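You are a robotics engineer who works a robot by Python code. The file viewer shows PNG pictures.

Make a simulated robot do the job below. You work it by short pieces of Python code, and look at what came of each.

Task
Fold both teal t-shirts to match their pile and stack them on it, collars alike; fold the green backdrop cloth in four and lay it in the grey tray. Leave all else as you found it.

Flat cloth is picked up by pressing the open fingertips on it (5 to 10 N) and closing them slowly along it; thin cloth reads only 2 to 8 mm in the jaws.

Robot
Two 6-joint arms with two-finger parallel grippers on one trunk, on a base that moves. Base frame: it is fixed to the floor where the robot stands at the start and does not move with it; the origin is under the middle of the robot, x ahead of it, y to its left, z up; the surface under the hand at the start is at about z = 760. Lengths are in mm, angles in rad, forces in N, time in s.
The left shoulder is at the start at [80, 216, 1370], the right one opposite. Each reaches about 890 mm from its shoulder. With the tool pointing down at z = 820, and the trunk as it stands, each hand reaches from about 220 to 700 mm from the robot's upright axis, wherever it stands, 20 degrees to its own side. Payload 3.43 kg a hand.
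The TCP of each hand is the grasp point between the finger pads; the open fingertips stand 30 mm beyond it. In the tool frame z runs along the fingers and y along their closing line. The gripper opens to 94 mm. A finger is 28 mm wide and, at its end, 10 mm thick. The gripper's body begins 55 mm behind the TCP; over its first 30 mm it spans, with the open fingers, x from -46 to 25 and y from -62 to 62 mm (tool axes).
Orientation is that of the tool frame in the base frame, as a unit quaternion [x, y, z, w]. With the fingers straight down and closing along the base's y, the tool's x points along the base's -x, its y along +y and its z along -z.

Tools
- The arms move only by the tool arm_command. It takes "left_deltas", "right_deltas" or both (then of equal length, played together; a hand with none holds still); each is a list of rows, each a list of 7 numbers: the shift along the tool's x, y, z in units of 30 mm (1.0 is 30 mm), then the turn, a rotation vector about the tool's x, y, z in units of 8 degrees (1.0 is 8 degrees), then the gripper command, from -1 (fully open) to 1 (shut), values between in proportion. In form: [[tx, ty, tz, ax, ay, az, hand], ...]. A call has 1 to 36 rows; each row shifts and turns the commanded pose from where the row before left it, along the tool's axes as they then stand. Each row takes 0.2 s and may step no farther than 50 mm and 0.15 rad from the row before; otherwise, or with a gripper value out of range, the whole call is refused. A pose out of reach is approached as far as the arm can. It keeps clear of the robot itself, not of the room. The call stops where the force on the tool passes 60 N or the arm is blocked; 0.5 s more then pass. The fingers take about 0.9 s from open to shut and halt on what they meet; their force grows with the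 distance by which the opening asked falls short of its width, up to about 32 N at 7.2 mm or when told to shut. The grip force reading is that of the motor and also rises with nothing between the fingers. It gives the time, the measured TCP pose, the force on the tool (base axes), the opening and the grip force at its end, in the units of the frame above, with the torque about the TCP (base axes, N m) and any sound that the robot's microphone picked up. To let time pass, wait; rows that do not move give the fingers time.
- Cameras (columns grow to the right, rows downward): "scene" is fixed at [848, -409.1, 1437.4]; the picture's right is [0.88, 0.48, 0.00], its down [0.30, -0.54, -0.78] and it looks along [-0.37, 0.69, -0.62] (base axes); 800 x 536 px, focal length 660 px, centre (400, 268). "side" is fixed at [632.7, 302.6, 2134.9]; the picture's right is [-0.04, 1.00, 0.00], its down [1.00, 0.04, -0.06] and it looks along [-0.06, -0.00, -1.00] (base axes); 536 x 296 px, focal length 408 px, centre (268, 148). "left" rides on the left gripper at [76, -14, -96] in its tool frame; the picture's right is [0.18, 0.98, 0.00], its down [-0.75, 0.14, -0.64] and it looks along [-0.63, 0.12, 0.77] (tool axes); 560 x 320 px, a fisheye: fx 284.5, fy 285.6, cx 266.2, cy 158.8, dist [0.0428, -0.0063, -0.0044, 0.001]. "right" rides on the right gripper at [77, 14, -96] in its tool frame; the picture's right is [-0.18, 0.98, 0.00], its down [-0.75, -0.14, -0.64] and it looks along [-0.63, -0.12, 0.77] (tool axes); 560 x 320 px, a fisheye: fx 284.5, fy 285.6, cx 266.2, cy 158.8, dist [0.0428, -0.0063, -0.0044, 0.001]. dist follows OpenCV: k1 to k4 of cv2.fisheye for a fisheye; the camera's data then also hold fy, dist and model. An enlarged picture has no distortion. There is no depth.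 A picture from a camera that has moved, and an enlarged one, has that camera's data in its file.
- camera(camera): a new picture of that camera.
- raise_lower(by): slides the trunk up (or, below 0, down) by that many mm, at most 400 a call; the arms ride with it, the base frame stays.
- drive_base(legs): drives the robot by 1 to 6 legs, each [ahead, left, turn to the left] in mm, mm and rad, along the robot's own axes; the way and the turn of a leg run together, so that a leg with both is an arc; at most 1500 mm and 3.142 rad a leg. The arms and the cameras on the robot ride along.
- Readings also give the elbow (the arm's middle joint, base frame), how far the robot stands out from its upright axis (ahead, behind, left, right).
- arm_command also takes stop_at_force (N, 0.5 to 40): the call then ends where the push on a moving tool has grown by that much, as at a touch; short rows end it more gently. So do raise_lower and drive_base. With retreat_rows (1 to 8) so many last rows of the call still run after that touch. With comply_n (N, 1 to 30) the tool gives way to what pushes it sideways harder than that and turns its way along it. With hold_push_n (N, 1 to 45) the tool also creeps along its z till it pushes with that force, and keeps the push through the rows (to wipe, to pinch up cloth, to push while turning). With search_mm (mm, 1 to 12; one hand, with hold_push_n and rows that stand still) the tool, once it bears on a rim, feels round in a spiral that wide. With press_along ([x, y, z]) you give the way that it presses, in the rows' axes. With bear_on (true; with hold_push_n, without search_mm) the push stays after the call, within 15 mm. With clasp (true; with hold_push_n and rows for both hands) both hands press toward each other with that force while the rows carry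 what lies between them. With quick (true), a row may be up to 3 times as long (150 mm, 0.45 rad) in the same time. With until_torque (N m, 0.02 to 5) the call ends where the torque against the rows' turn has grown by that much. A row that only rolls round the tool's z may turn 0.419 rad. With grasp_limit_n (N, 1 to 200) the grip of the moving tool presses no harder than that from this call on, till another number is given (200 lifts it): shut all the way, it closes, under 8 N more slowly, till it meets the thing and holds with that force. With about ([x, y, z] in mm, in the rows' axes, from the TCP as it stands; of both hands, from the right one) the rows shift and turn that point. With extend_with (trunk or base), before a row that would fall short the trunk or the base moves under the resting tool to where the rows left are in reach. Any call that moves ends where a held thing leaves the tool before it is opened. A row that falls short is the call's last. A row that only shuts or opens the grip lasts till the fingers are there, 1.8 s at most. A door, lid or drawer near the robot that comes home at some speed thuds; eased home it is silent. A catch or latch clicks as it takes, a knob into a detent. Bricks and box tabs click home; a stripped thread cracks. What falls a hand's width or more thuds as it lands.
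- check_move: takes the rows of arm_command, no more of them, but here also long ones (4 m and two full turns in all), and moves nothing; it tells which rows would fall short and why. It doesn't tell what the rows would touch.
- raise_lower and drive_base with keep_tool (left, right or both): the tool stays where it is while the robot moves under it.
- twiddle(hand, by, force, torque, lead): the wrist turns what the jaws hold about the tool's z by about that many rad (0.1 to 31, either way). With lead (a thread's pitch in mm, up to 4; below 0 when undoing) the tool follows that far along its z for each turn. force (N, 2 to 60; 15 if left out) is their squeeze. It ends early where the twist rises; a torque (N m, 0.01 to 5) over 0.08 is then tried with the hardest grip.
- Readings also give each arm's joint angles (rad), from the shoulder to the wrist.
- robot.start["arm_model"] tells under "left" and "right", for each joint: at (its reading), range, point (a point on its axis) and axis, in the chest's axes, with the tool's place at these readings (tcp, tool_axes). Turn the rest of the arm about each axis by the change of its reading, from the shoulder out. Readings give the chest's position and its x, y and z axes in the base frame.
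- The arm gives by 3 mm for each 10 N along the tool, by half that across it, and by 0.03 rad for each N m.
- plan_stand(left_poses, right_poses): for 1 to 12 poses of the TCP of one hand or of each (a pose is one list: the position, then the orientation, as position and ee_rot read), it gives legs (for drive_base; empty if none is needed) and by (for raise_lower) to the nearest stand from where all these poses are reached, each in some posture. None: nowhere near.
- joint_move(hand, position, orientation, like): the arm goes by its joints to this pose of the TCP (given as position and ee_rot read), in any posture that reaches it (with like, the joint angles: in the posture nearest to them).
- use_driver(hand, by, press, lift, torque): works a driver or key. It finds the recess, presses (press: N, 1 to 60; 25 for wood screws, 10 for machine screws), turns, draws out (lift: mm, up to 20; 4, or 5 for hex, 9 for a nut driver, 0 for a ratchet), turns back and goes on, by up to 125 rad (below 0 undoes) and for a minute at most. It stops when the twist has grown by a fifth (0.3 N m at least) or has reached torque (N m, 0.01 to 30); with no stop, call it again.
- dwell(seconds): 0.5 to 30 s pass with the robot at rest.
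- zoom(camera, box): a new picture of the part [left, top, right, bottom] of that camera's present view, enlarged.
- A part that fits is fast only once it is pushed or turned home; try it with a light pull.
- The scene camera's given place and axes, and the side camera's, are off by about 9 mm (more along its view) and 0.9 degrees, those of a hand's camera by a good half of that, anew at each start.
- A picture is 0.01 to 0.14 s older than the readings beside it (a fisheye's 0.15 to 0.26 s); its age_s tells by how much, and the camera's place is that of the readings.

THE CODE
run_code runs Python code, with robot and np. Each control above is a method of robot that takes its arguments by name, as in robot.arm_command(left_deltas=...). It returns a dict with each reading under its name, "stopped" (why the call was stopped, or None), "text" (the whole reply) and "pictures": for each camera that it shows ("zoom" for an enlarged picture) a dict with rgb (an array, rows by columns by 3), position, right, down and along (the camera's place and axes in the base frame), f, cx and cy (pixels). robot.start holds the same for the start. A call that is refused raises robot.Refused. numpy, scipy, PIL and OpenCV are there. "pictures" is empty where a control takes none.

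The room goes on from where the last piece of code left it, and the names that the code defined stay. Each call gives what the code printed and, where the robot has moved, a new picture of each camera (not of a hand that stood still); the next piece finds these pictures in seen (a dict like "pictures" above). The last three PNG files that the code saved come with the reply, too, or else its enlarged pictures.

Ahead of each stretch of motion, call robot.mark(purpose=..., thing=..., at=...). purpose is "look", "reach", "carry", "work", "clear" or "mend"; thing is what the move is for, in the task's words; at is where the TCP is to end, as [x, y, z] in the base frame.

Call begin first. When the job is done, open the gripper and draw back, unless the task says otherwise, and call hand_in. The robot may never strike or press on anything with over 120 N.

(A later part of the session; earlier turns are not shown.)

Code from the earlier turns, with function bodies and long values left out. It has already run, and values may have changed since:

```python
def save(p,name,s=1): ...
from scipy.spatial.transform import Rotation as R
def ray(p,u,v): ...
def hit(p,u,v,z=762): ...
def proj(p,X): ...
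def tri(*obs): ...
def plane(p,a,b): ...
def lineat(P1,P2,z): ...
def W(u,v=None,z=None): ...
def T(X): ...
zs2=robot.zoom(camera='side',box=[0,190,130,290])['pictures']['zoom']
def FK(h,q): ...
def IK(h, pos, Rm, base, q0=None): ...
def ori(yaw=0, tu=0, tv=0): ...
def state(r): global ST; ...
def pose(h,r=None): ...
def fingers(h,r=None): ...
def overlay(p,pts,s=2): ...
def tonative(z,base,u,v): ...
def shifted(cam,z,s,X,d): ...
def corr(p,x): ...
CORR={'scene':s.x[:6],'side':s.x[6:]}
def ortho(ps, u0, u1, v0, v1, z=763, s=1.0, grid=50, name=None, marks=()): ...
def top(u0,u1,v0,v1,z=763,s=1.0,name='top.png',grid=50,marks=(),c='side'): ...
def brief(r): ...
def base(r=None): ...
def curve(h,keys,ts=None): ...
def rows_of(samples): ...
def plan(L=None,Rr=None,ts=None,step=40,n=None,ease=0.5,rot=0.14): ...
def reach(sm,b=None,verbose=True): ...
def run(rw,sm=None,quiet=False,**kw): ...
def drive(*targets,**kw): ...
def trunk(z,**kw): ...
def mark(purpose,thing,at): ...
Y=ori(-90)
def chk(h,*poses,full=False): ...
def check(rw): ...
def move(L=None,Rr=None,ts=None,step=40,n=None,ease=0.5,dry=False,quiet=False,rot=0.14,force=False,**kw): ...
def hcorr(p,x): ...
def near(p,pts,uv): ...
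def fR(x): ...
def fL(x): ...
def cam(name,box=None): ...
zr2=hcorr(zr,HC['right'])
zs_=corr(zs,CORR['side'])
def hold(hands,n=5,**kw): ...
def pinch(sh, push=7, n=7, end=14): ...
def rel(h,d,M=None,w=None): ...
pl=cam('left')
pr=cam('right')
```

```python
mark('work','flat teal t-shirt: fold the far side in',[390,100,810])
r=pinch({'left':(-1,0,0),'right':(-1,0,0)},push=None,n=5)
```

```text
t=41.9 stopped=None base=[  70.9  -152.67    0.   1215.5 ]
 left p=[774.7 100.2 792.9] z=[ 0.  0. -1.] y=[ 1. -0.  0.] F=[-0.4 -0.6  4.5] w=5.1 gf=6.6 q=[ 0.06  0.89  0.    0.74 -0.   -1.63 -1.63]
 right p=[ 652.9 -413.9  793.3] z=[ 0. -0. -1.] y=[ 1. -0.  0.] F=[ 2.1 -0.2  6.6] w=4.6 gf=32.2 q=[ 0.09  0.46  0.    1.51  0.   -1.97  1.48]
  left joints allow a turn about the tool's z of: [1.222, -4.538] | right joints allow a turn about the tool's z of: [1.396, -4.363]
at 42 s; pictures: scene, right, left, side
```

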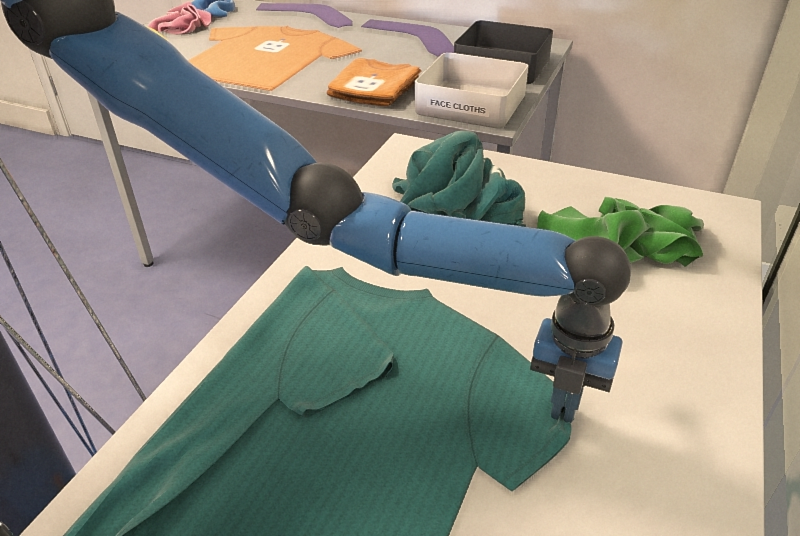

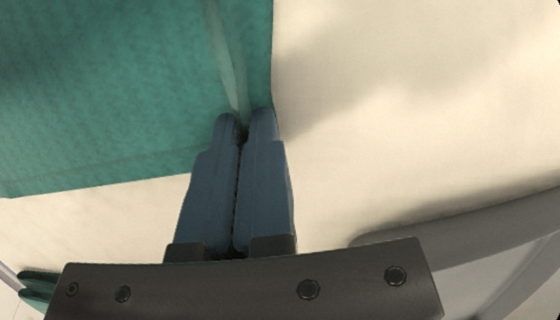

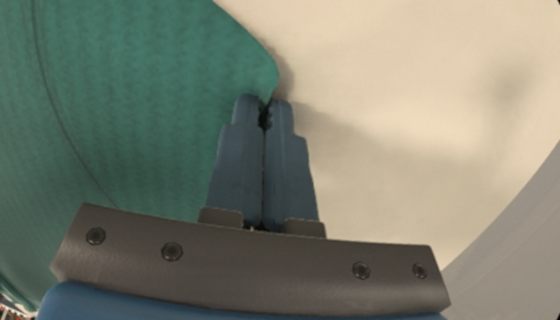

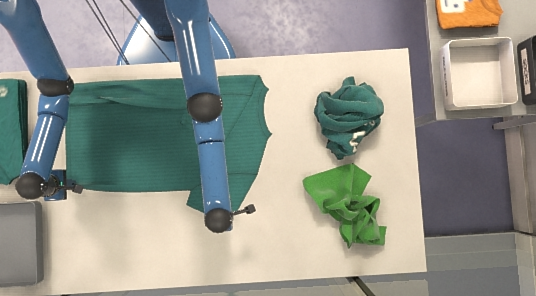

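```python
def tip(p,M,w=None): return (np.array(p,float)-30*M[:,2],M,w)
r=move(L=[tip((725,100,815),ori(-90,5)),tip((610,100,858),ori(-90,25))],Rr=[tip((636,-414,790),ori(-90,8)),tip((595,-414,808),ori(-90,22))],ts=[1,2],n=9,quiet=True)
trunk(1340,keep_tool='both')
r=move(L=[tip((490,98,835),ori(-90,32)),tip((410,96,792),ori(-90,32))],Rr=[tip((548,-414,803),ori(-90,34)),tip((512,-414,784),ori(-90,42))],ts=[1,2],n=9)
o=top(230,700,-500,350,s=1.2)
```

```text
t=47.0 stopped=None base=[  70.9  -152.67    0.   1339.7 ]
 left p=[596.5 100.4 881.7] z=[ 0.42 -0.   -0.91] y=[0.91 0.   0.42] F=[-2.4 -0.2  0. ] w=4.6 gf=5.1 q=[ 0.1   0.04  0.    1.92  0.05 -1.54 -1.67]
 right p=[ 583.8 -413.4  832.3] z=[ 0.37  0.   -0.93] y=[ 0.93 -0.    0.37] F=[ 3.4 -0.4  1.1] w=4.6 gf=32.2 q=[ 0.13  0.01  0.    1.82  0.05 -1.45  1.45]
t=49.3 stopped=None base=[  70.9  -152.67    0.   1339.3 ]
 left p=[394.3  96.4 817.7] z=[ 0.53  0.   -0.85] y=[ 0.85 -0.    0.53] F=[-1.  -0.6  0.8] w=4.6 gf=4.5 q=[ 0.24 -0.62  0.    2.21  0.14 -1.05 -1.84]
 right p=[ 492.  -414.8  806.7] z=[ 0.67  0.   -0.74] y=[0.74 0.   0.67] F=[ 3.8 -2.4  0.1] w=4.6 gf=31.8 q=[ 0.23 -0.41  0.    1.99  0.2  -0.88  1.27]
  left joints allow a turn about the tool's z of: [1.047, -4.887] | right joints allow a turn about the tool's z of: [1.745, -4.189]
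at 50 s; pictures: scene, right, left, side, top.png
```

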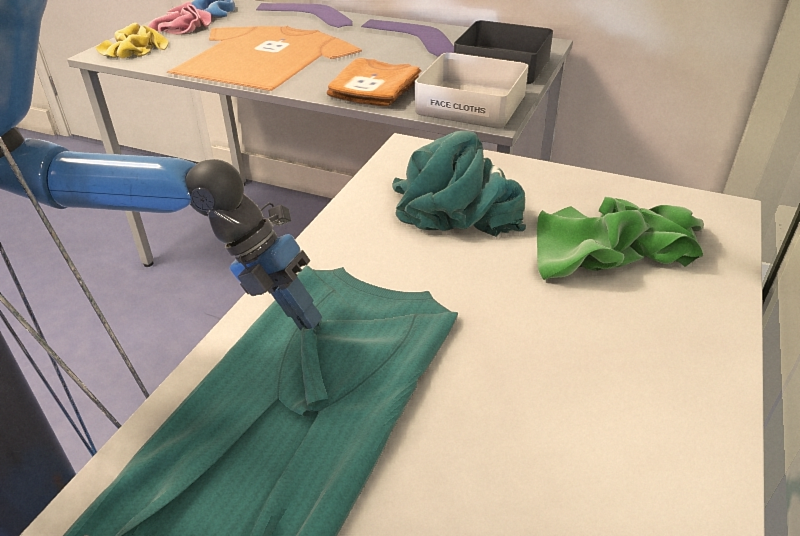

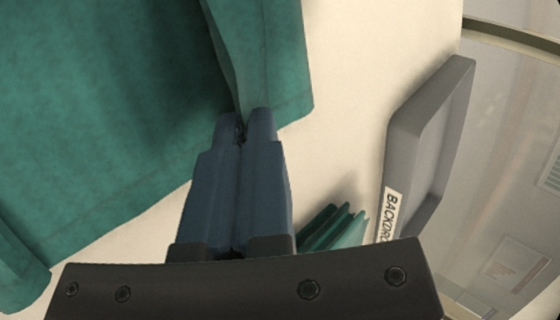

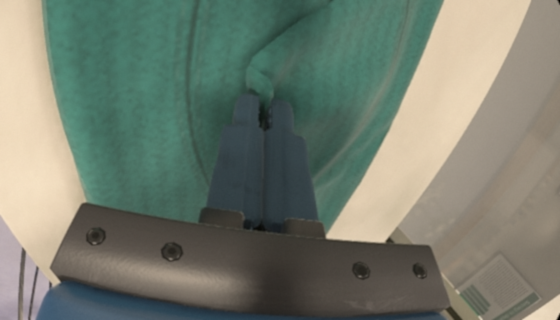

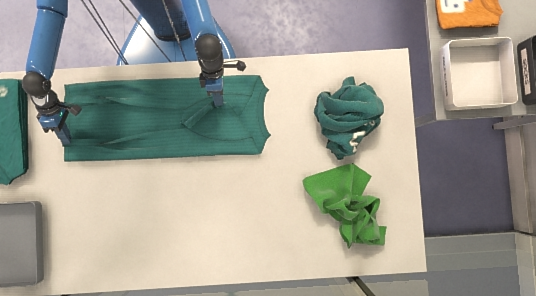

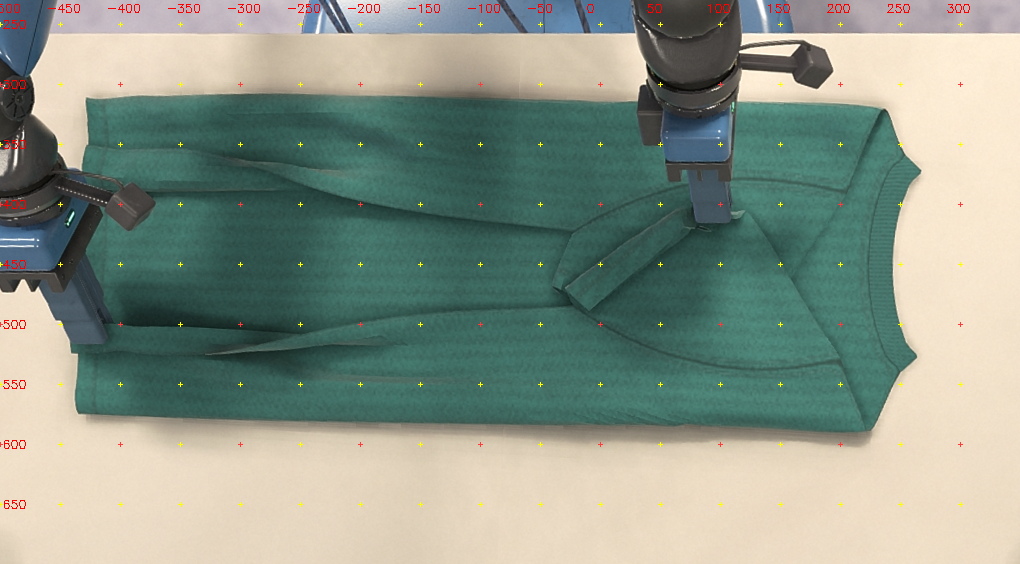

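```python
r=move(L=[tip((408,96,784),ori(-90,30),22),tip((385,92,782),ori(-90,22),22),tip((350,88,786),ori(-90,8),22)],Rr=[tip((512,-414,783),ori(-90,42),20),tip((496,-414,782),ori(-90,40),20),tip((470,-414,786),ori(-90,34),20)],ts=[3,6,10],n=10,ease=0)
o=top(230,700,-500,350,s=1.2)
```

```text
t=53.0 stopped=None base=[  70.9  -152.67    0.   1339.3 ]
 left p=[346.7  88.1 815.8] z=[ 0.15  0.   -0.99] y=[ 0.99 -0.01  0.15] F=[-0.1 -0.2 -0.7] w=21.7 gf=0.2 q=[ 0.15 -0.53  0.    2.25  0.02 -1.57 -1.73]
 right p=[ 453.1 -413.7  810.8] z=[ 0.56 -0.   -0.83] y=[ 0.83 -0.    0.56] F=[ 4.4 -2.3 -2. ] w=19.8 gf=0.2 q=[ 0.24 -0.46  0.    2.09  0.14 -1.05  1.31]
  left joints allow a turn about the tool's z of: [1.222, -4.712] | right joints allow a turn about the tool's z of: [1.571, -4.189]
at 53 s; pictures: scene, right, left, side, top.png
```

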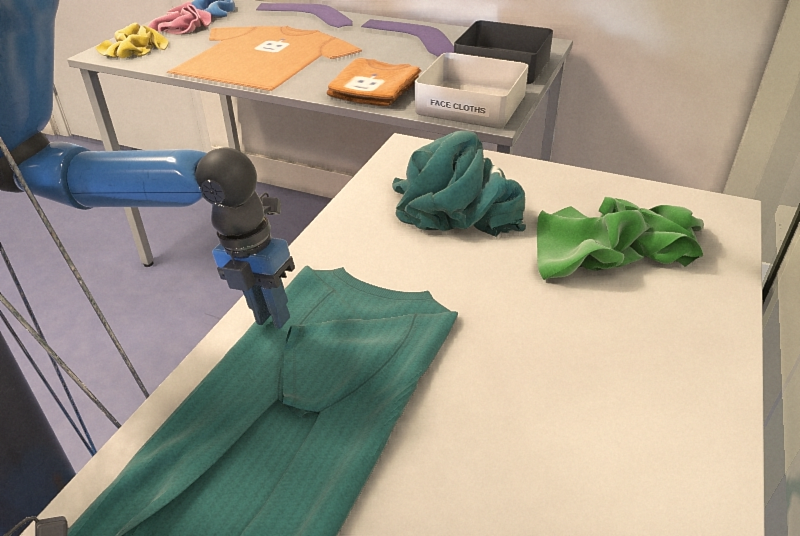

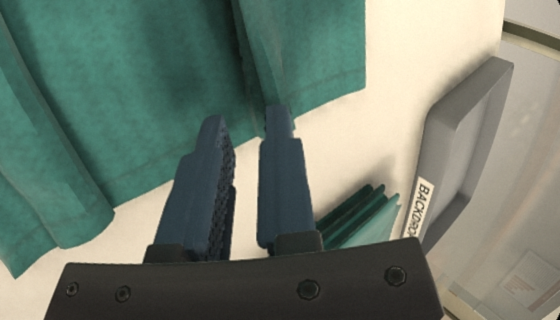

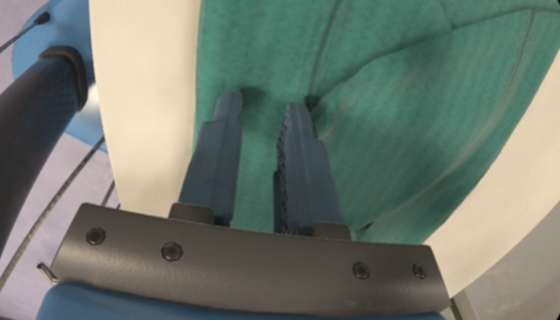

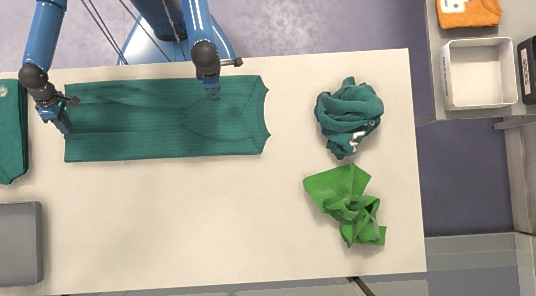

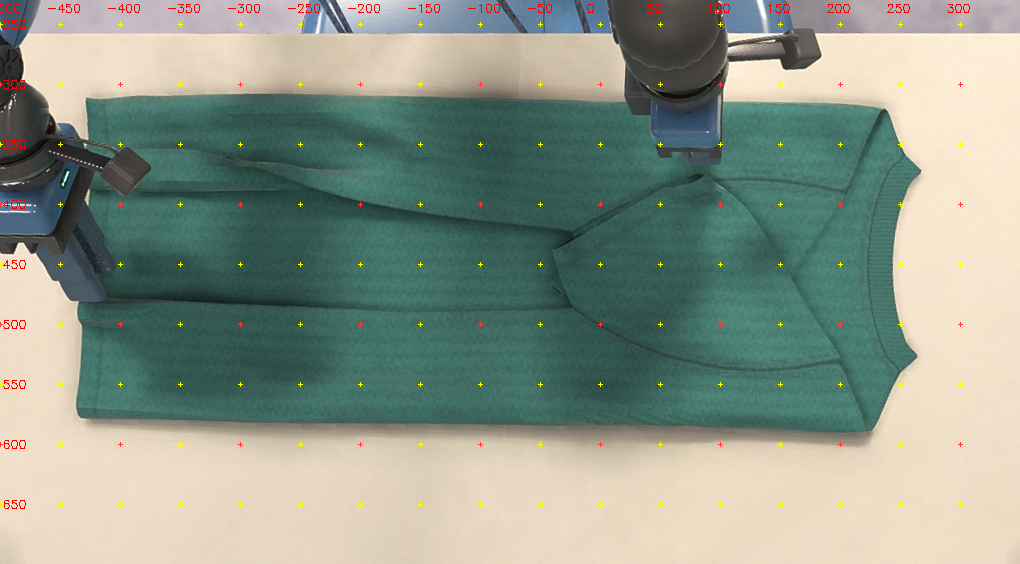

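```python
def segd(a,b,c,d,n=12):
    t=np.linspace(0,1,n)[:,None]; P=a+(b-a)*t; Q=c+(d-c)*t
    return np.linalg.norm(P[:,None]-Q[None],axis=2).min()
STAYS=[(np.array([245,s*107,300.]),np.array([-17,s*120,1300.])) for s in(1,-1)]+[(np.array([231,s*107,300.]),np.array([15,-s*37,1300.])) for s in(1,-1)]
def seed(h,p,M,b):
    Rb=R.from_euler('z',b[2]).as_matrix(); wv=Rb.T@(np.array(p)-205*M[:,2]-[b[0],b[1],0]); s=1 if h=='left' else -1
    a=np.arctan2(wv[1]-s*216,wv[0]-80); Ml=Rb.T@M; yaw=np.arctan2(-Ml[0,1],Ml[1,1])
    return [s*a,0.2,0,1.6,0,-1.6,np.clip(yaw-a,-2.9,2.9)]
def evalpose(L,Rr,b,q0=None):
    out={}; G={}
    Rb=R.from_euler('z',b[2]).as_matrix(); o=np.array([b[0],b[1],0])
    for h,k in(('left',L),('right',Rr)):
        if k is None: continue
        q,e,el,wr=IK(h,k[0],k[1],b,seed(h,k[0],k[1],b) if q0 is None else q0[h]); s=1 if h=='left' else -1
        sh=o+Rb@np.array([80,s*216,b[3]]); G[h]=[sh,el,wr,np.array(k[0],float)]
        loc=[Rb.T@(x-o) for x in G[h]]
        st=min(segd(loc[i],loc[i+1],*S) for i in range(3) for S in STAYS)
        col=min(segd(loc[i],loc[i+1],np.array([-100,0,300.]),np.array([-100,0,b[3]-100]),20) for i in range(2))
        out[h]=dict(e=round(e),st=round(st),col=round(col),elz=round(el[2]),q=q)
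    if len(G)==2: out['aa']=round(min(segd(G['left'][i],G['left'][i+1],G['right'][j],G['right'][j+1]) for i in range(3) for j in range(3)))
    return out
def good(o): return all(o[h]['e']<3 and o[h]['st']>75 and o[h]['col']>190 for h in('left','right') if h in o) and o.get('aa',999)>115
print('limit seen:',evalpose(((345,141,830),Y),None,(71,-152.7,0,1320)),evalpose(((358,170,795),Y),None,(71,-152.7,0,1320)))
for hd,bu in((0,70),(-20,45),(-35,40),(-50,40)):
  for cz in (1300,1380,1460):
    res=[]
    for z,tv in((763,0),(950,-20),(785,-35)):
        M=ori(0,0,tv); ok=[dv for dv in range(-560,61,40) if good(evalpose(tip((548,dv,z),M),tip((345,dv,z),M),(bu,0,np.radians(hd),cz)))]
        res.append((min(ok),max(ok)) if ok else None)
    print(hd,cz,res)
```

```text
limit seen: {'left': {'e': 0, 'st': 77, 'col': 195, 'elz': 971, 'q': array([ 0.38, -0.39,  0.  ,  2.28,  0.  , -1.89, -1.95])}} {'left': {'e': 0, 'st': 77, 'col': 206, 'elz': 966, 'q': array([ 0.48, -0.34,  0.  ,  2.13,  0.  , -1.79, -2.05])}}
0 1300 [(-240, -80), None, (-360, -280)]
0 1380 [(-160, -80), (-360, -360), (-280, -200)]
0 1460 [(-80, 0), (-320, -200), (-200, -80)]
-20 1300 [(-320, -120), None, (-440, -280)]
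-20 1380 [(-240, -80), (-440, -440), (-360, -200)]
-20 1460 [(-160, -40), (-400, -240), (-280, -160)]
-35 1300 [(-360, -200), None, (-480, -320)]
-35 1380 [(-320, -120), (-520, -440), (-440, -240)]
-35 1460 [(-240, -80), (-480, -160), (-360, -200)]
-50 1300 [(-440, -240), (-560, -560), (-560, -360)]
-50 1380 [(-400, -160), (-560, -360), (-520, -280)]
-50 1460 [(-320, -120), (-520, -200), (-440, -240)]
at 53 s; pictures: none, as the robot has not moved
```

```python
a=cam('left',[0,130,170,320]); save(a,'a.png',1.5)
print('foot in left cam',T(hit(cam('left'),42,272,30)))
b=cam('side',[330,0,536,130]); save(b,'b.png',2)
c=cam('scene',[0,40,420,300]); save(c,'c.png',1.5)
scc=cam('scene')
print('2nd table leg foot',T(hit(scc,148,265,0)),'corner',T(hit(scc,68,60,760)),T(hit(scc,512,133,760)),T(hit(scc,573,40,760)))
sdc=cam('side')
for q in [(186,62),(234,58),(225,45),(205,25)]: print(T(hit(sdc,*q,200)))
import os; print(sorted(os.listdir('.'))[:60])
```

```text
foot in left cam [ -901.66 -1781.19    30.  ]
2nd table leg foot [-753.52  854.43    0.  ] corner [-759.46  805.13  760.  ] [501.27 845.32 760.  ] [ 506.95 1488.74  760.  ]
[  97.42 -115.35  200.  ]
[ 91.78 116.38 200.  ]
[ 25.52  76.57 200.  ]
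[-78.69 -14.73 200.  ]
['.link', '.mark', '.new', '.shown', 'a.png', 'b.png', 'c.png', 'now.json', 'pics', 'printed.txt', 'top.png']
at 53 s; pictures: a.png, b.png, c.png
```

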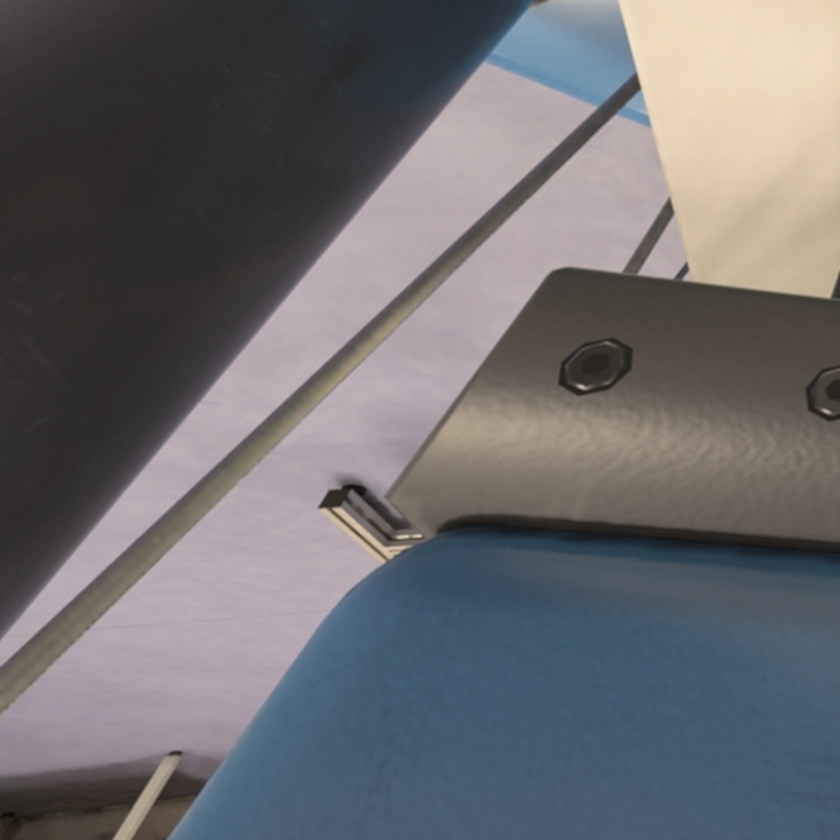

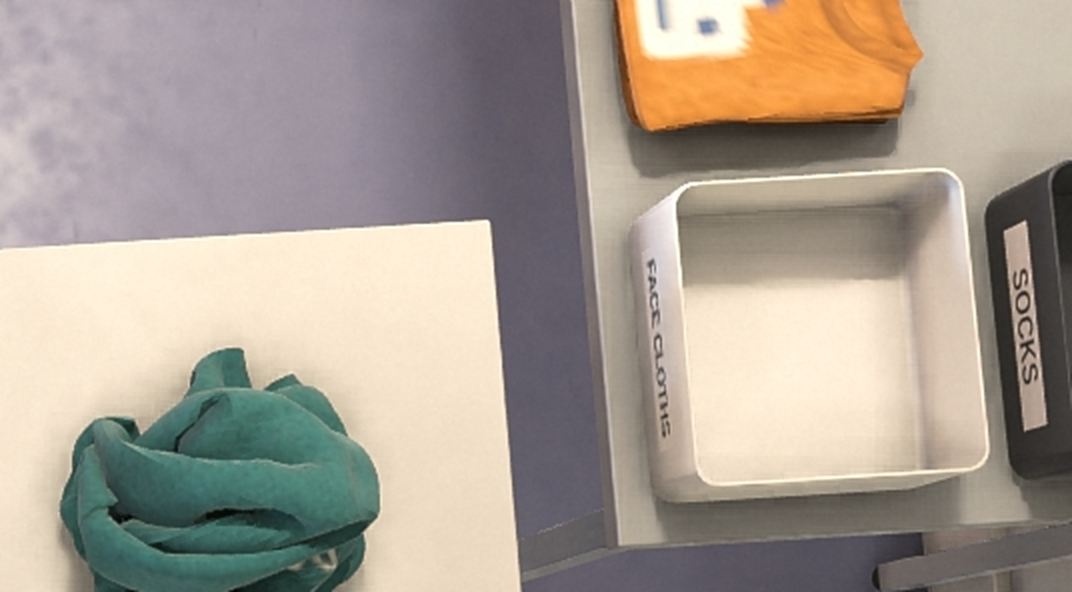

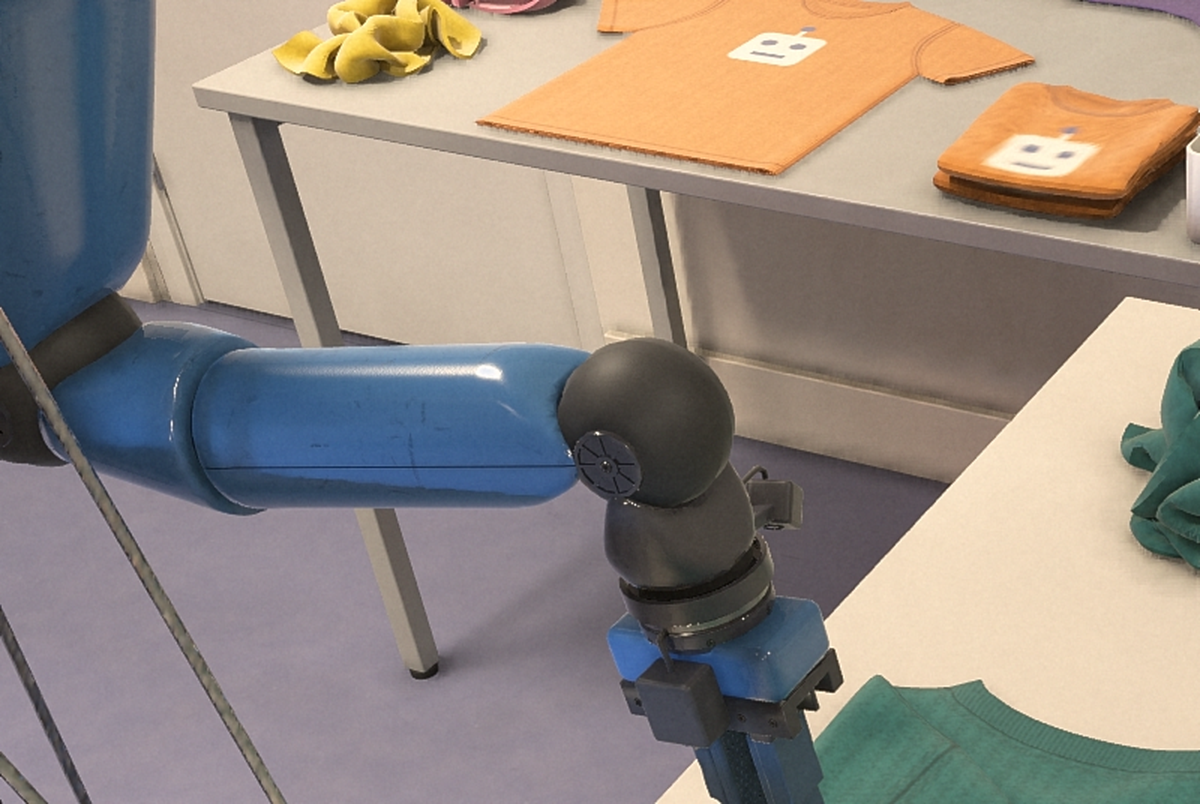

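```python
for hd,bu in((0,70),(-15,50)):
  for cz in (1400,1450):
    print('hd',hd,'cz',cz)
    for z,tv,tuR,tuL in((763,0,0,0),(950,0,20,10),(950,-10,25,10),(950,15,25,15),(785,-30,0,0),(785,-30,15,0)):
        ok=[dv for dv in range(-400,101,30) if good(evalpose(tip((548,dv,z),ori(0,tuL,tv)),tip((345,dv,z),ori(0,tuR,tv)),(bu,0,np.radians(hd),cz)))]
        print('  ',z,tv,tuR,tuL,(min(ok),max(ok)) if ok else None)
```

```text
hd 0 cz 1400
   763 0 0 0 (-160, -40)
   950 0 20 10 (-130, -40)
   950 -10 25 10 (-190, -10)
   950 15 25 15 (-100, -40)
   785 -30 0 0 (-280, -160)
   785 -30 15 0 (-280, -130)
hd 0 cz 1450
   763 0 0 0 (-100, -10)
   950 0 20 10 (-220, -10)
   950 -10 25 10 (-250, -10)
   950 15 25 15 (-160, 20)
   785 -30 0 0 (-190, -100)
   785 -30 15 0 (-190, -10)
hd -15 cz 1400
   763 0 0 0 (-220, -70)
   950 0 20 10 (-370, -40)
   950 -10 25 10 (-370, -70)
   950 15 25 15 (-280, -40)
   785 -30 0 0 (-340, -190)
   785 -30 15 0 (-340, -160)
hd -15 cz 1450
   763 0 0 0 (-160, -40)
   950 0 20 10 (-340, -10)
   950 -10 25 10 (-370, -40)
   950 15 25 15 (-250, -10)
   785 -30 0 0 (-280, -130)
   785 -30 15 0 (-280, -40)
at 53 s; pictures: none, as the robot has not moved
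```

```python
mark('reach','flat teal t-shirt, hem',[545,-412,795])
trunk(1430)
drive((48,-255,np.radians(-15)),keep_tool='right')
rw,sm=move(L=[((520,-230,880),ori(-50),34),((546,-400,830),ori(-5),40),((546,-409,812),ori(0),40)],Rr=[((390,-415,870),ori(-45,15),34),((340,-408,830),ori(-5),40),((338,-405,812),ori(0),40)],ts=[2,4,5],dry=True)
```

```text
t=54.7 stopped=None base=[  70.9  -152.67    0.   1430.1 ]
 left p=[346.6  87.7 905.4] z=[ 0.15  0.   -0.99] y=[ 0.99 -0.01  0.15] F=[-1.8  0.4 -0.6] w=21.7 gf=0.1 q=[ 0.15 -0.53  0.    2.25  0.02 -1.57 -1.72]
 right p=[ 453.2 -413.7  900.6] z=[ 0.56 -0.   -0.83] y=[ 0.83 -0.    0.56] F=[ 4.4 -1.5 -1.1] w=19.8 gf=0.0 q=[ 0.24 -0.46  0.    2.09  0.14 -1.05  1.31]
t=57.7 stopped=None base=[  35.43 -254.89   -0.26 1430.1 ]
 left p=[363.2 -90.  905.6] z=[ 0.14 -0.04 -0.99] y=[ 0.95 -0.26  0.15] F=[-1.4  0.2  0.4] w=21.7 gf=0.1 q=[ 0.15 -0.53  0.    2.25  0.02 -1.57 -1.72]
 right p=[ 453.5 -413.1  901.7] z=[ 0.56 -0.01 -0.83] y=[0.83 0.   0.56] F=[ 0.3 -2.9  1.6] w=19.8 gf=0.1 q=[-0.5  -0.18  0.    1.89 -0.16 -1.13  1.84]
check: 22 every row is in reach
 reach left n 22 err 0 elbow zmin 1066 q [-0.48  0.52  0.    0.79  0.   -1.31  0.73]
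 reach right n 22 err 0 elbow zmin 1067 q [-0.53 -0.17  0.    1.7   0.   -1.53  0.27]
at 58 s; pictures: scene, right, left, side
```

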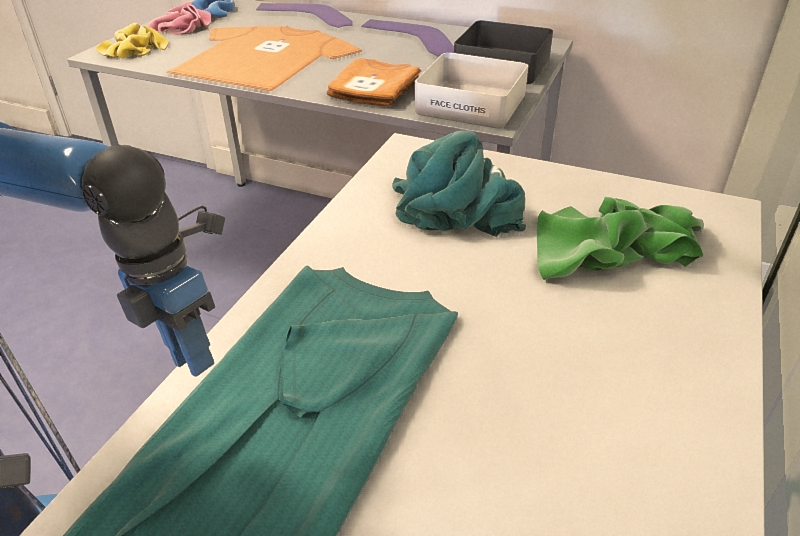

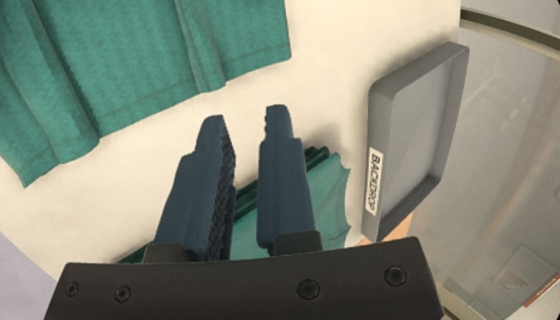

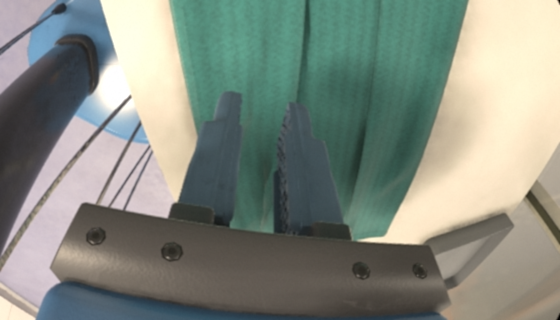

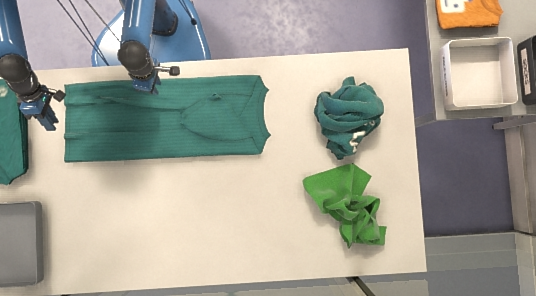

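```python
def drive(*targets,**kw):
    b=base()[:3].copy(); legs=[]
    for t in targets:
        t=np.array(t,float); d=t[:2]-b[:2]; dh=t[2]-b[2]
        a=b[2]+dh/2; c,s=np.cos(a),np.sin(a); k=1 if abs(dh)<1e-6 else (dh/2)/np.sin(dh/2)
        legs.append([float(k*(c*d[0]+s*d[1])),float(k*(-s*d[0]+c*d[1])),float(dh)]); b=t
    r=state(robot.drive_base(legs=legs,**kw)); brief(r); return r
PILEPIC=cam('right',[200,30,480,260]); save(PILEPIC,'a.png',2)
o=top(250,650,-480,-300,s=2,name='b.png')
run(rw)
```

```text
t=63.1 stopped=None base=[  35.41 -255.09   -0.26 1430.1 ]
 left p=[ 545.5 -408.3  811.9] z=[ 0.    0.01 -1.  ] y=[0.   1.   0.01] F=[-1.3 -0.7 -1.1] w=37.8 gf=0.2 q=[-0.48  0.52  0.    0.78 -0.   -1.31  0.74]
 right p=[ 338.  -406.1  811.7] z=[-0. -0. -1.] y=[ 0.  1. -0.] F=[ 2.9 -0.5  2.3] w=39.7 gf=0.0 q=[-0.52 -0.17  0.    1.7  -0.   -1.53  0.26]
  left joints allow a turn about the tool's z of: [3.665, -2.269] | right joints allow a turn about the tool's z of: [2.618, -3.142]
at 63 s; pictures: scene, right, left, side, a.png, b.png
```

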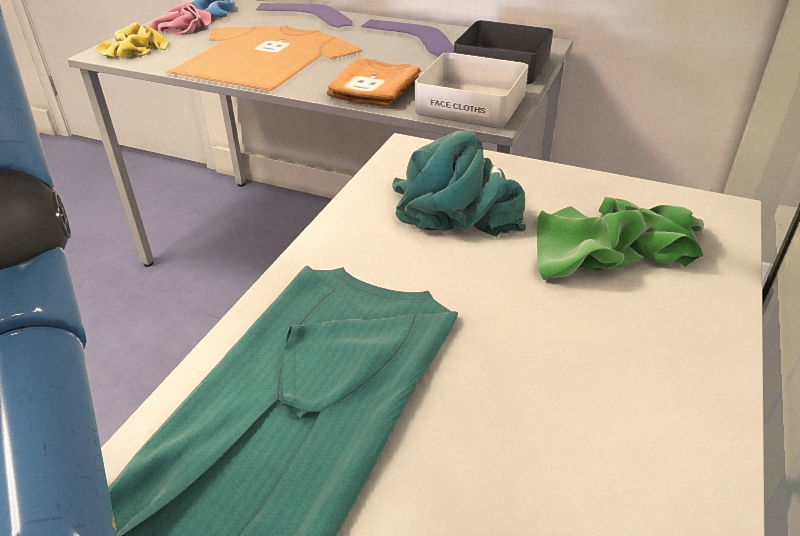

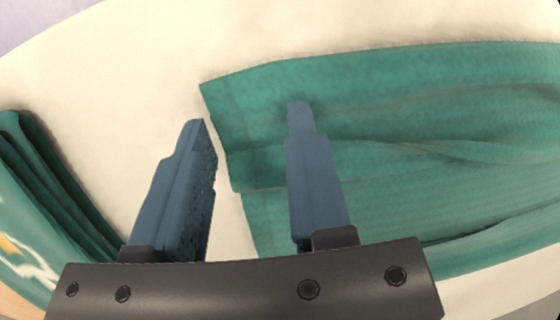

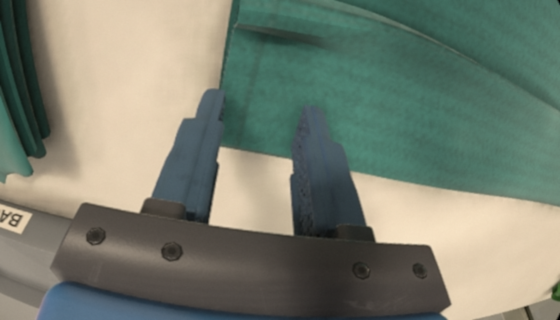

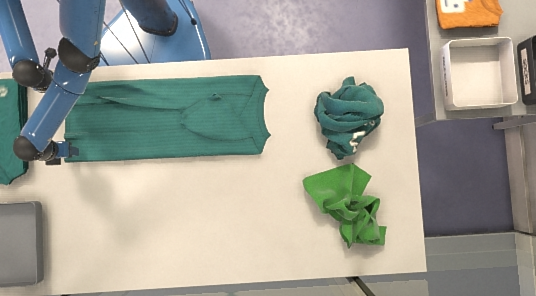

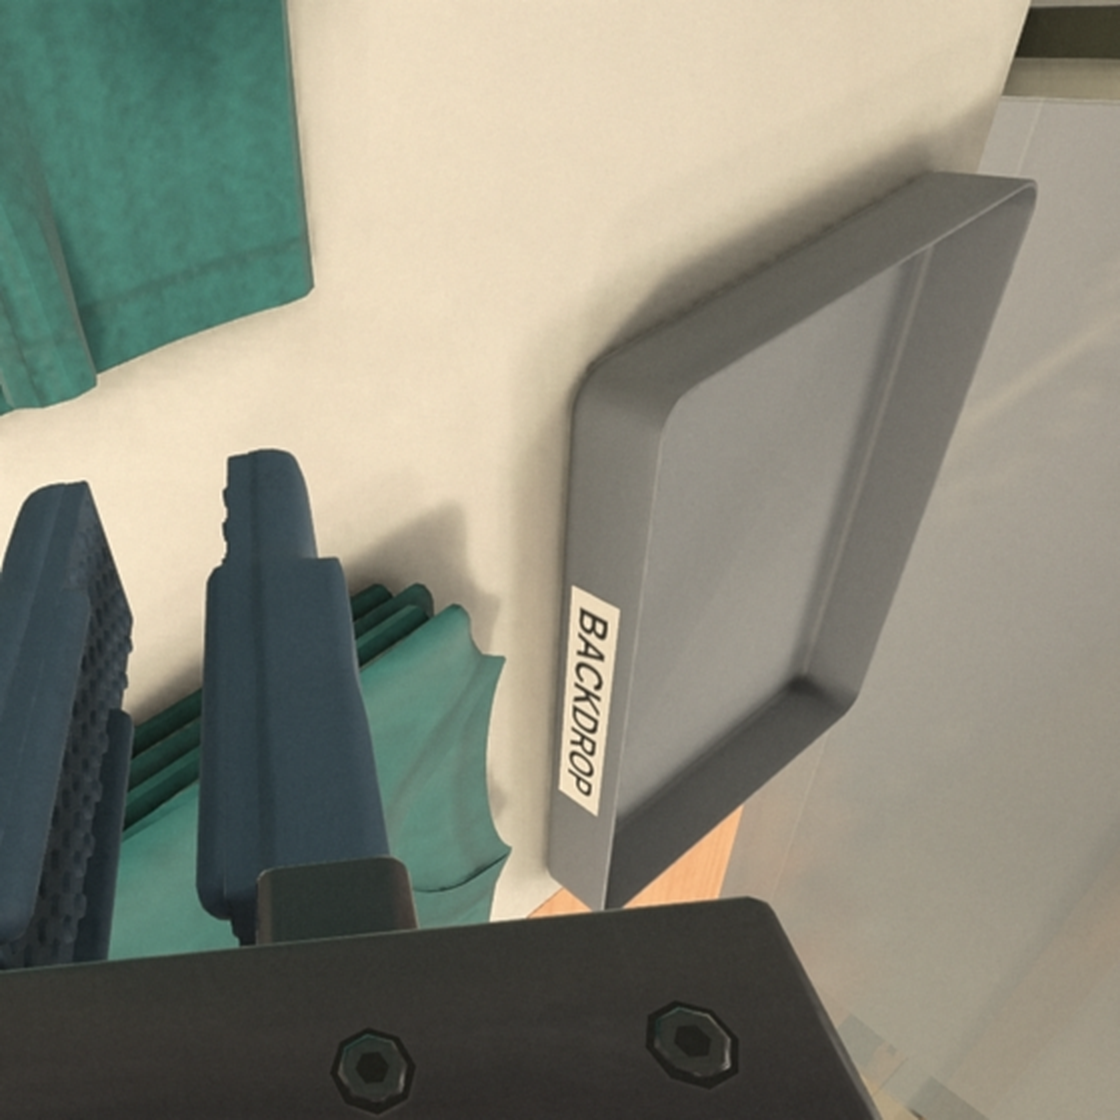

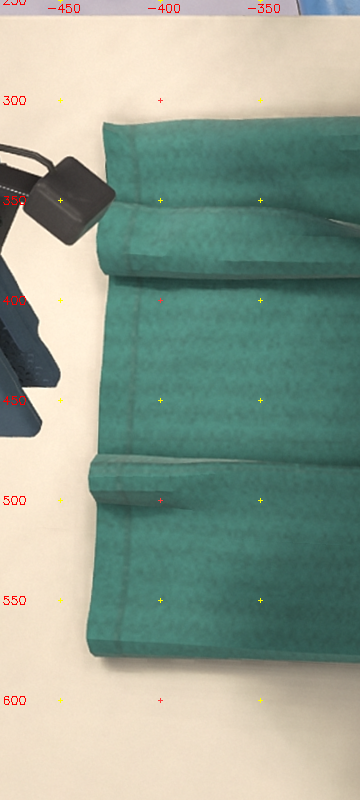

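```python
X,e=tri((PILEPIC,503/2,657/2),(zs_,46/1.5,351/1.5)); print('collar pt',T(X),e,'other',T(hit(PILEPIC,510/2,848/2,X[2])))
X2,e=tri((PILEPIC,457/2,604/2),(zs_,150/1.5,272/1.5)); print('shoulder',T(X2),e)
X3,e=tri((PILEPIC,510/2,848/2),(zr2,35/1.5,412/1.5)); print('other tri',T(X3),e)
X4,e=tri((PILEPIC,675/2,405/2),(corr(zs2,CORR['side']),200/2,78/2)); print('tray rim',T(X4),e,[T(hit(PILEPIC,a/2,b/2,X4[2])) for a,b in((1033,183),(855,703),(606,908))],'foot',T(hit(PILEPIC,552/2,872/2,760)))
r=move(L=[((546,-405,802),ori(0),40),((546,-405,792.8),ori(0),40)],Rr=[((336,-399,802),ori(0),40),((336,-399,793),ori(0),40)],ts=[2,4],n=5,ease=0)
```

```text
collar pt [ 642.85 -615.52  781.68] [1.8, 1.8] other [ 648.62 -754.33  781.68]
shoulder [ 604.9  -553.89  794.96] [0.5, 0.5]
other tri [ 654.65 -768.71  773.03] [2.4, 2.4]
tray rim [ 705.28 -515.75  805.82] [1.7, 1.7] [array([ 954.35, -511.  ,  805.82]), array([ 958.5 , -850.05,  805.82]), array([ 702.77, -837.92,  805.82])] foot [ 711.18 -859.99  760.  ]
t=64.5 stopped=None base=[  35.31 -255.08   -0.26 1430.3 ]
 left p=[ 545.8 -405.6  795.3] z=[ 0.01 -0.01 -1.  ] y=[-0.01  1.   -0.01] F=[-1.5 -1.   4.1] w=37.8 gf=0.5 q=[-0.48  0.55  0.    0.69  0.   -1.23  0.74]
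 right p=[ 336.2 -398.7  795.6] z=[ 0. -0. -1.] y=[ 0.  1. -0.] F=[ 2.1 -1.4  7.5] w=39.7 gf=0.4 q=[-0.55 -0.16  0.    1.64 -0.   -1.48  0.29]
  left joints allow a turn about the tool's z of: [3.665, -2.269] | right joints allow a turn about the tool's z of: [2.618, -3.142]
at 65 s; pictures: scene, right, left, side
```

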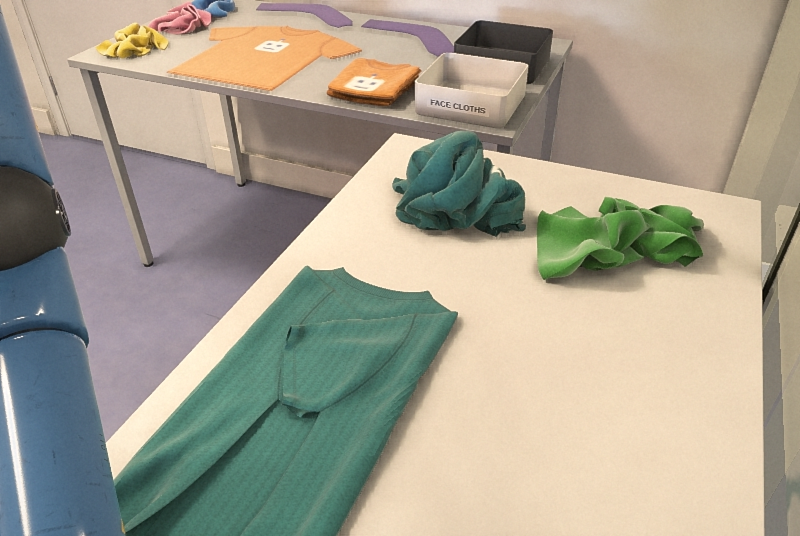

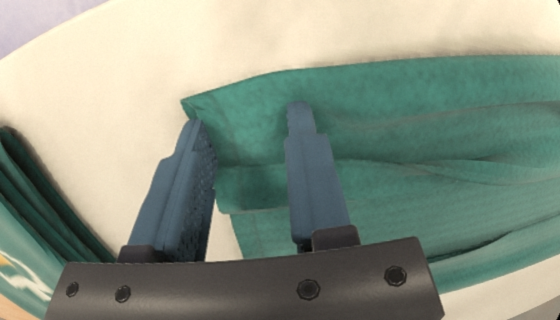

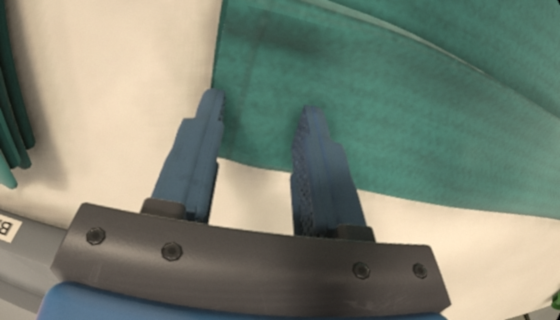

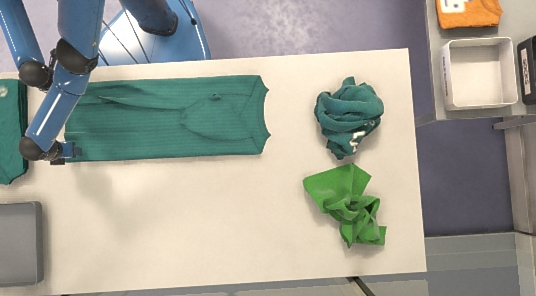

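```python
mark('work','flat teal t-shirt: fold it in half',[545,200,810])
r=pinch({'left':(0,1,0),'right':(0,1,0)},push=None,n=5,end=18)
save(cam('left'),'a.png'); save(cam('right'),'b.png')
if min(r['left_grip_width'],r['right_grip_width'])>5:
    r=move(L=[tip((546,-370,815),ori(0,3)),tip((546,-310,925),ori(0,8,-5))],Rr=[tip((336,-364,815),ori(0,4)),tip((336,-305,925),ori(0,14,-5))],ts=[1,3],n=9)
```

```text
t=66.2 stopped=None base=[  35.41 -255.09   -0.26 1430.2 ]
 left p=[ 545.9 -389.9  795.7] z=[-0.   -0.01 -1.  ] y=[-0.    1.   -0.01] F=[ 0.3 -1.2  4.8] w=8.0 gf=27.7 q=[-0.45  0.49  0.    0.78  0.01 -1.27  0.7 ]
 right p=[ 336.4 -382.3  795.7] z=[ 0. -0. -1.] y=[-0.  1. -0.] F=[ 2.3 -2.8  6.5] w=3.6 gf=20.1 q=[-0.6  -0.15  0.    1.63 -0.   -1.48  0.34]
  left joints allow a turn about the tool's z of: [3.665, -2.269] | right joints allow a turn about the tool's z of: [2.618, -3.316]
at 66 s; pictures: scene, right, left, side, a.png, b.png
```

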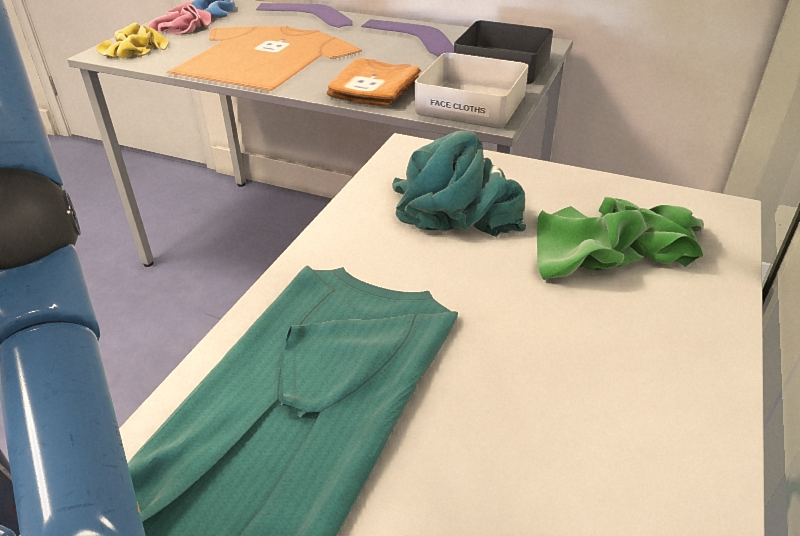

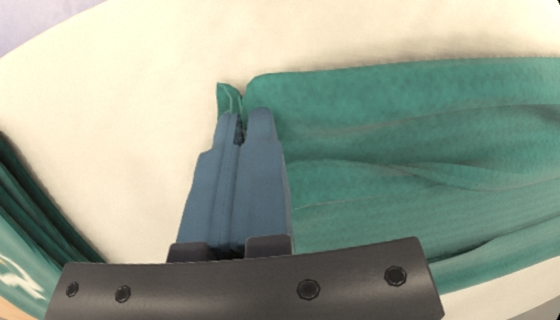

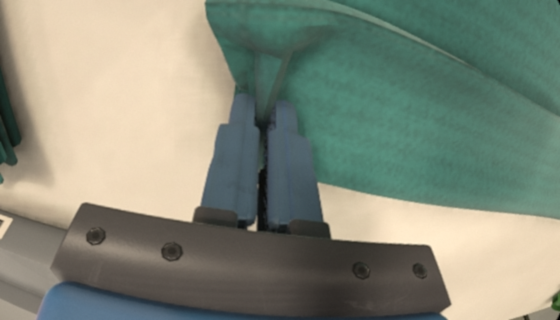

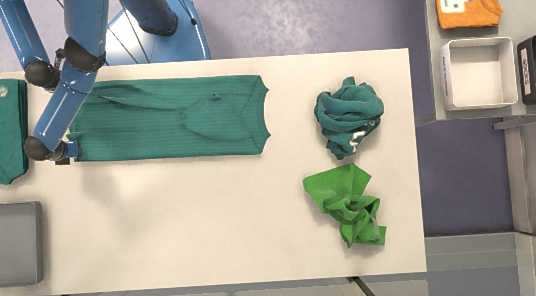

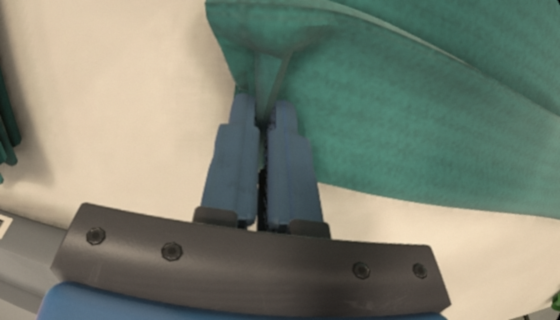

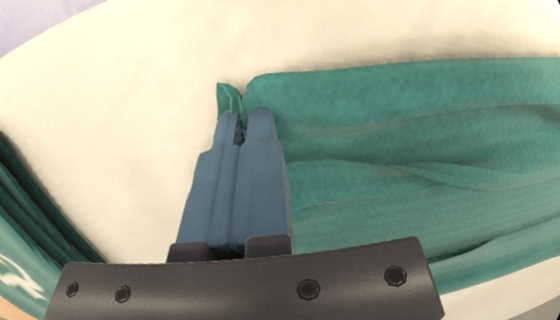

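```python
r=move(L=[tip((546,-372,805),ori(0,3)),tip((546,-345,850),ori(0,4,-5))],Rr=[tip((336,-366,805),ori(0,4)),tip((336,-339,850),ori(0,6,-5))],ts=[1,2],n=6)
save(cam('right',[80,0,440,220]),'a.png',1.5)
o=top(250,650,-520,-100,s=2,name='b.png')
```

```text
t=68.0 stopped=None base=[  35.41 -255.09   -0.26 1430.1 ]
 left p=[ 543.5 -341.5  877.2] z=[ 0.07 -0.08 -0.99] y=[ 0.    1.   -0.08] F=[-0.5 -0.7 -0.6] w=8.0 gf=26.5 q=[-0.37  0.24  0.    1.42  0.02 -1.56  0.63]
 right p=[ 333.2 -336.6  877.5] z=[ 0.1  -0.08 -0.99] y=[ 0.01  1.   -0.07] F=[ 2.4 -0.7  1.1] w=3.6 gf=19.3 q=[-0.82 -0.15  0.    1.89 -0.12 -1.68  0.55]
  left joints allow a turn about the tool's z of: [3.491, -2.269] | right joints allow a turn about the tool's z of: [2.443, -3.491]
at 68 s; pictures: scene, right, left, side, a.png, b.png
```

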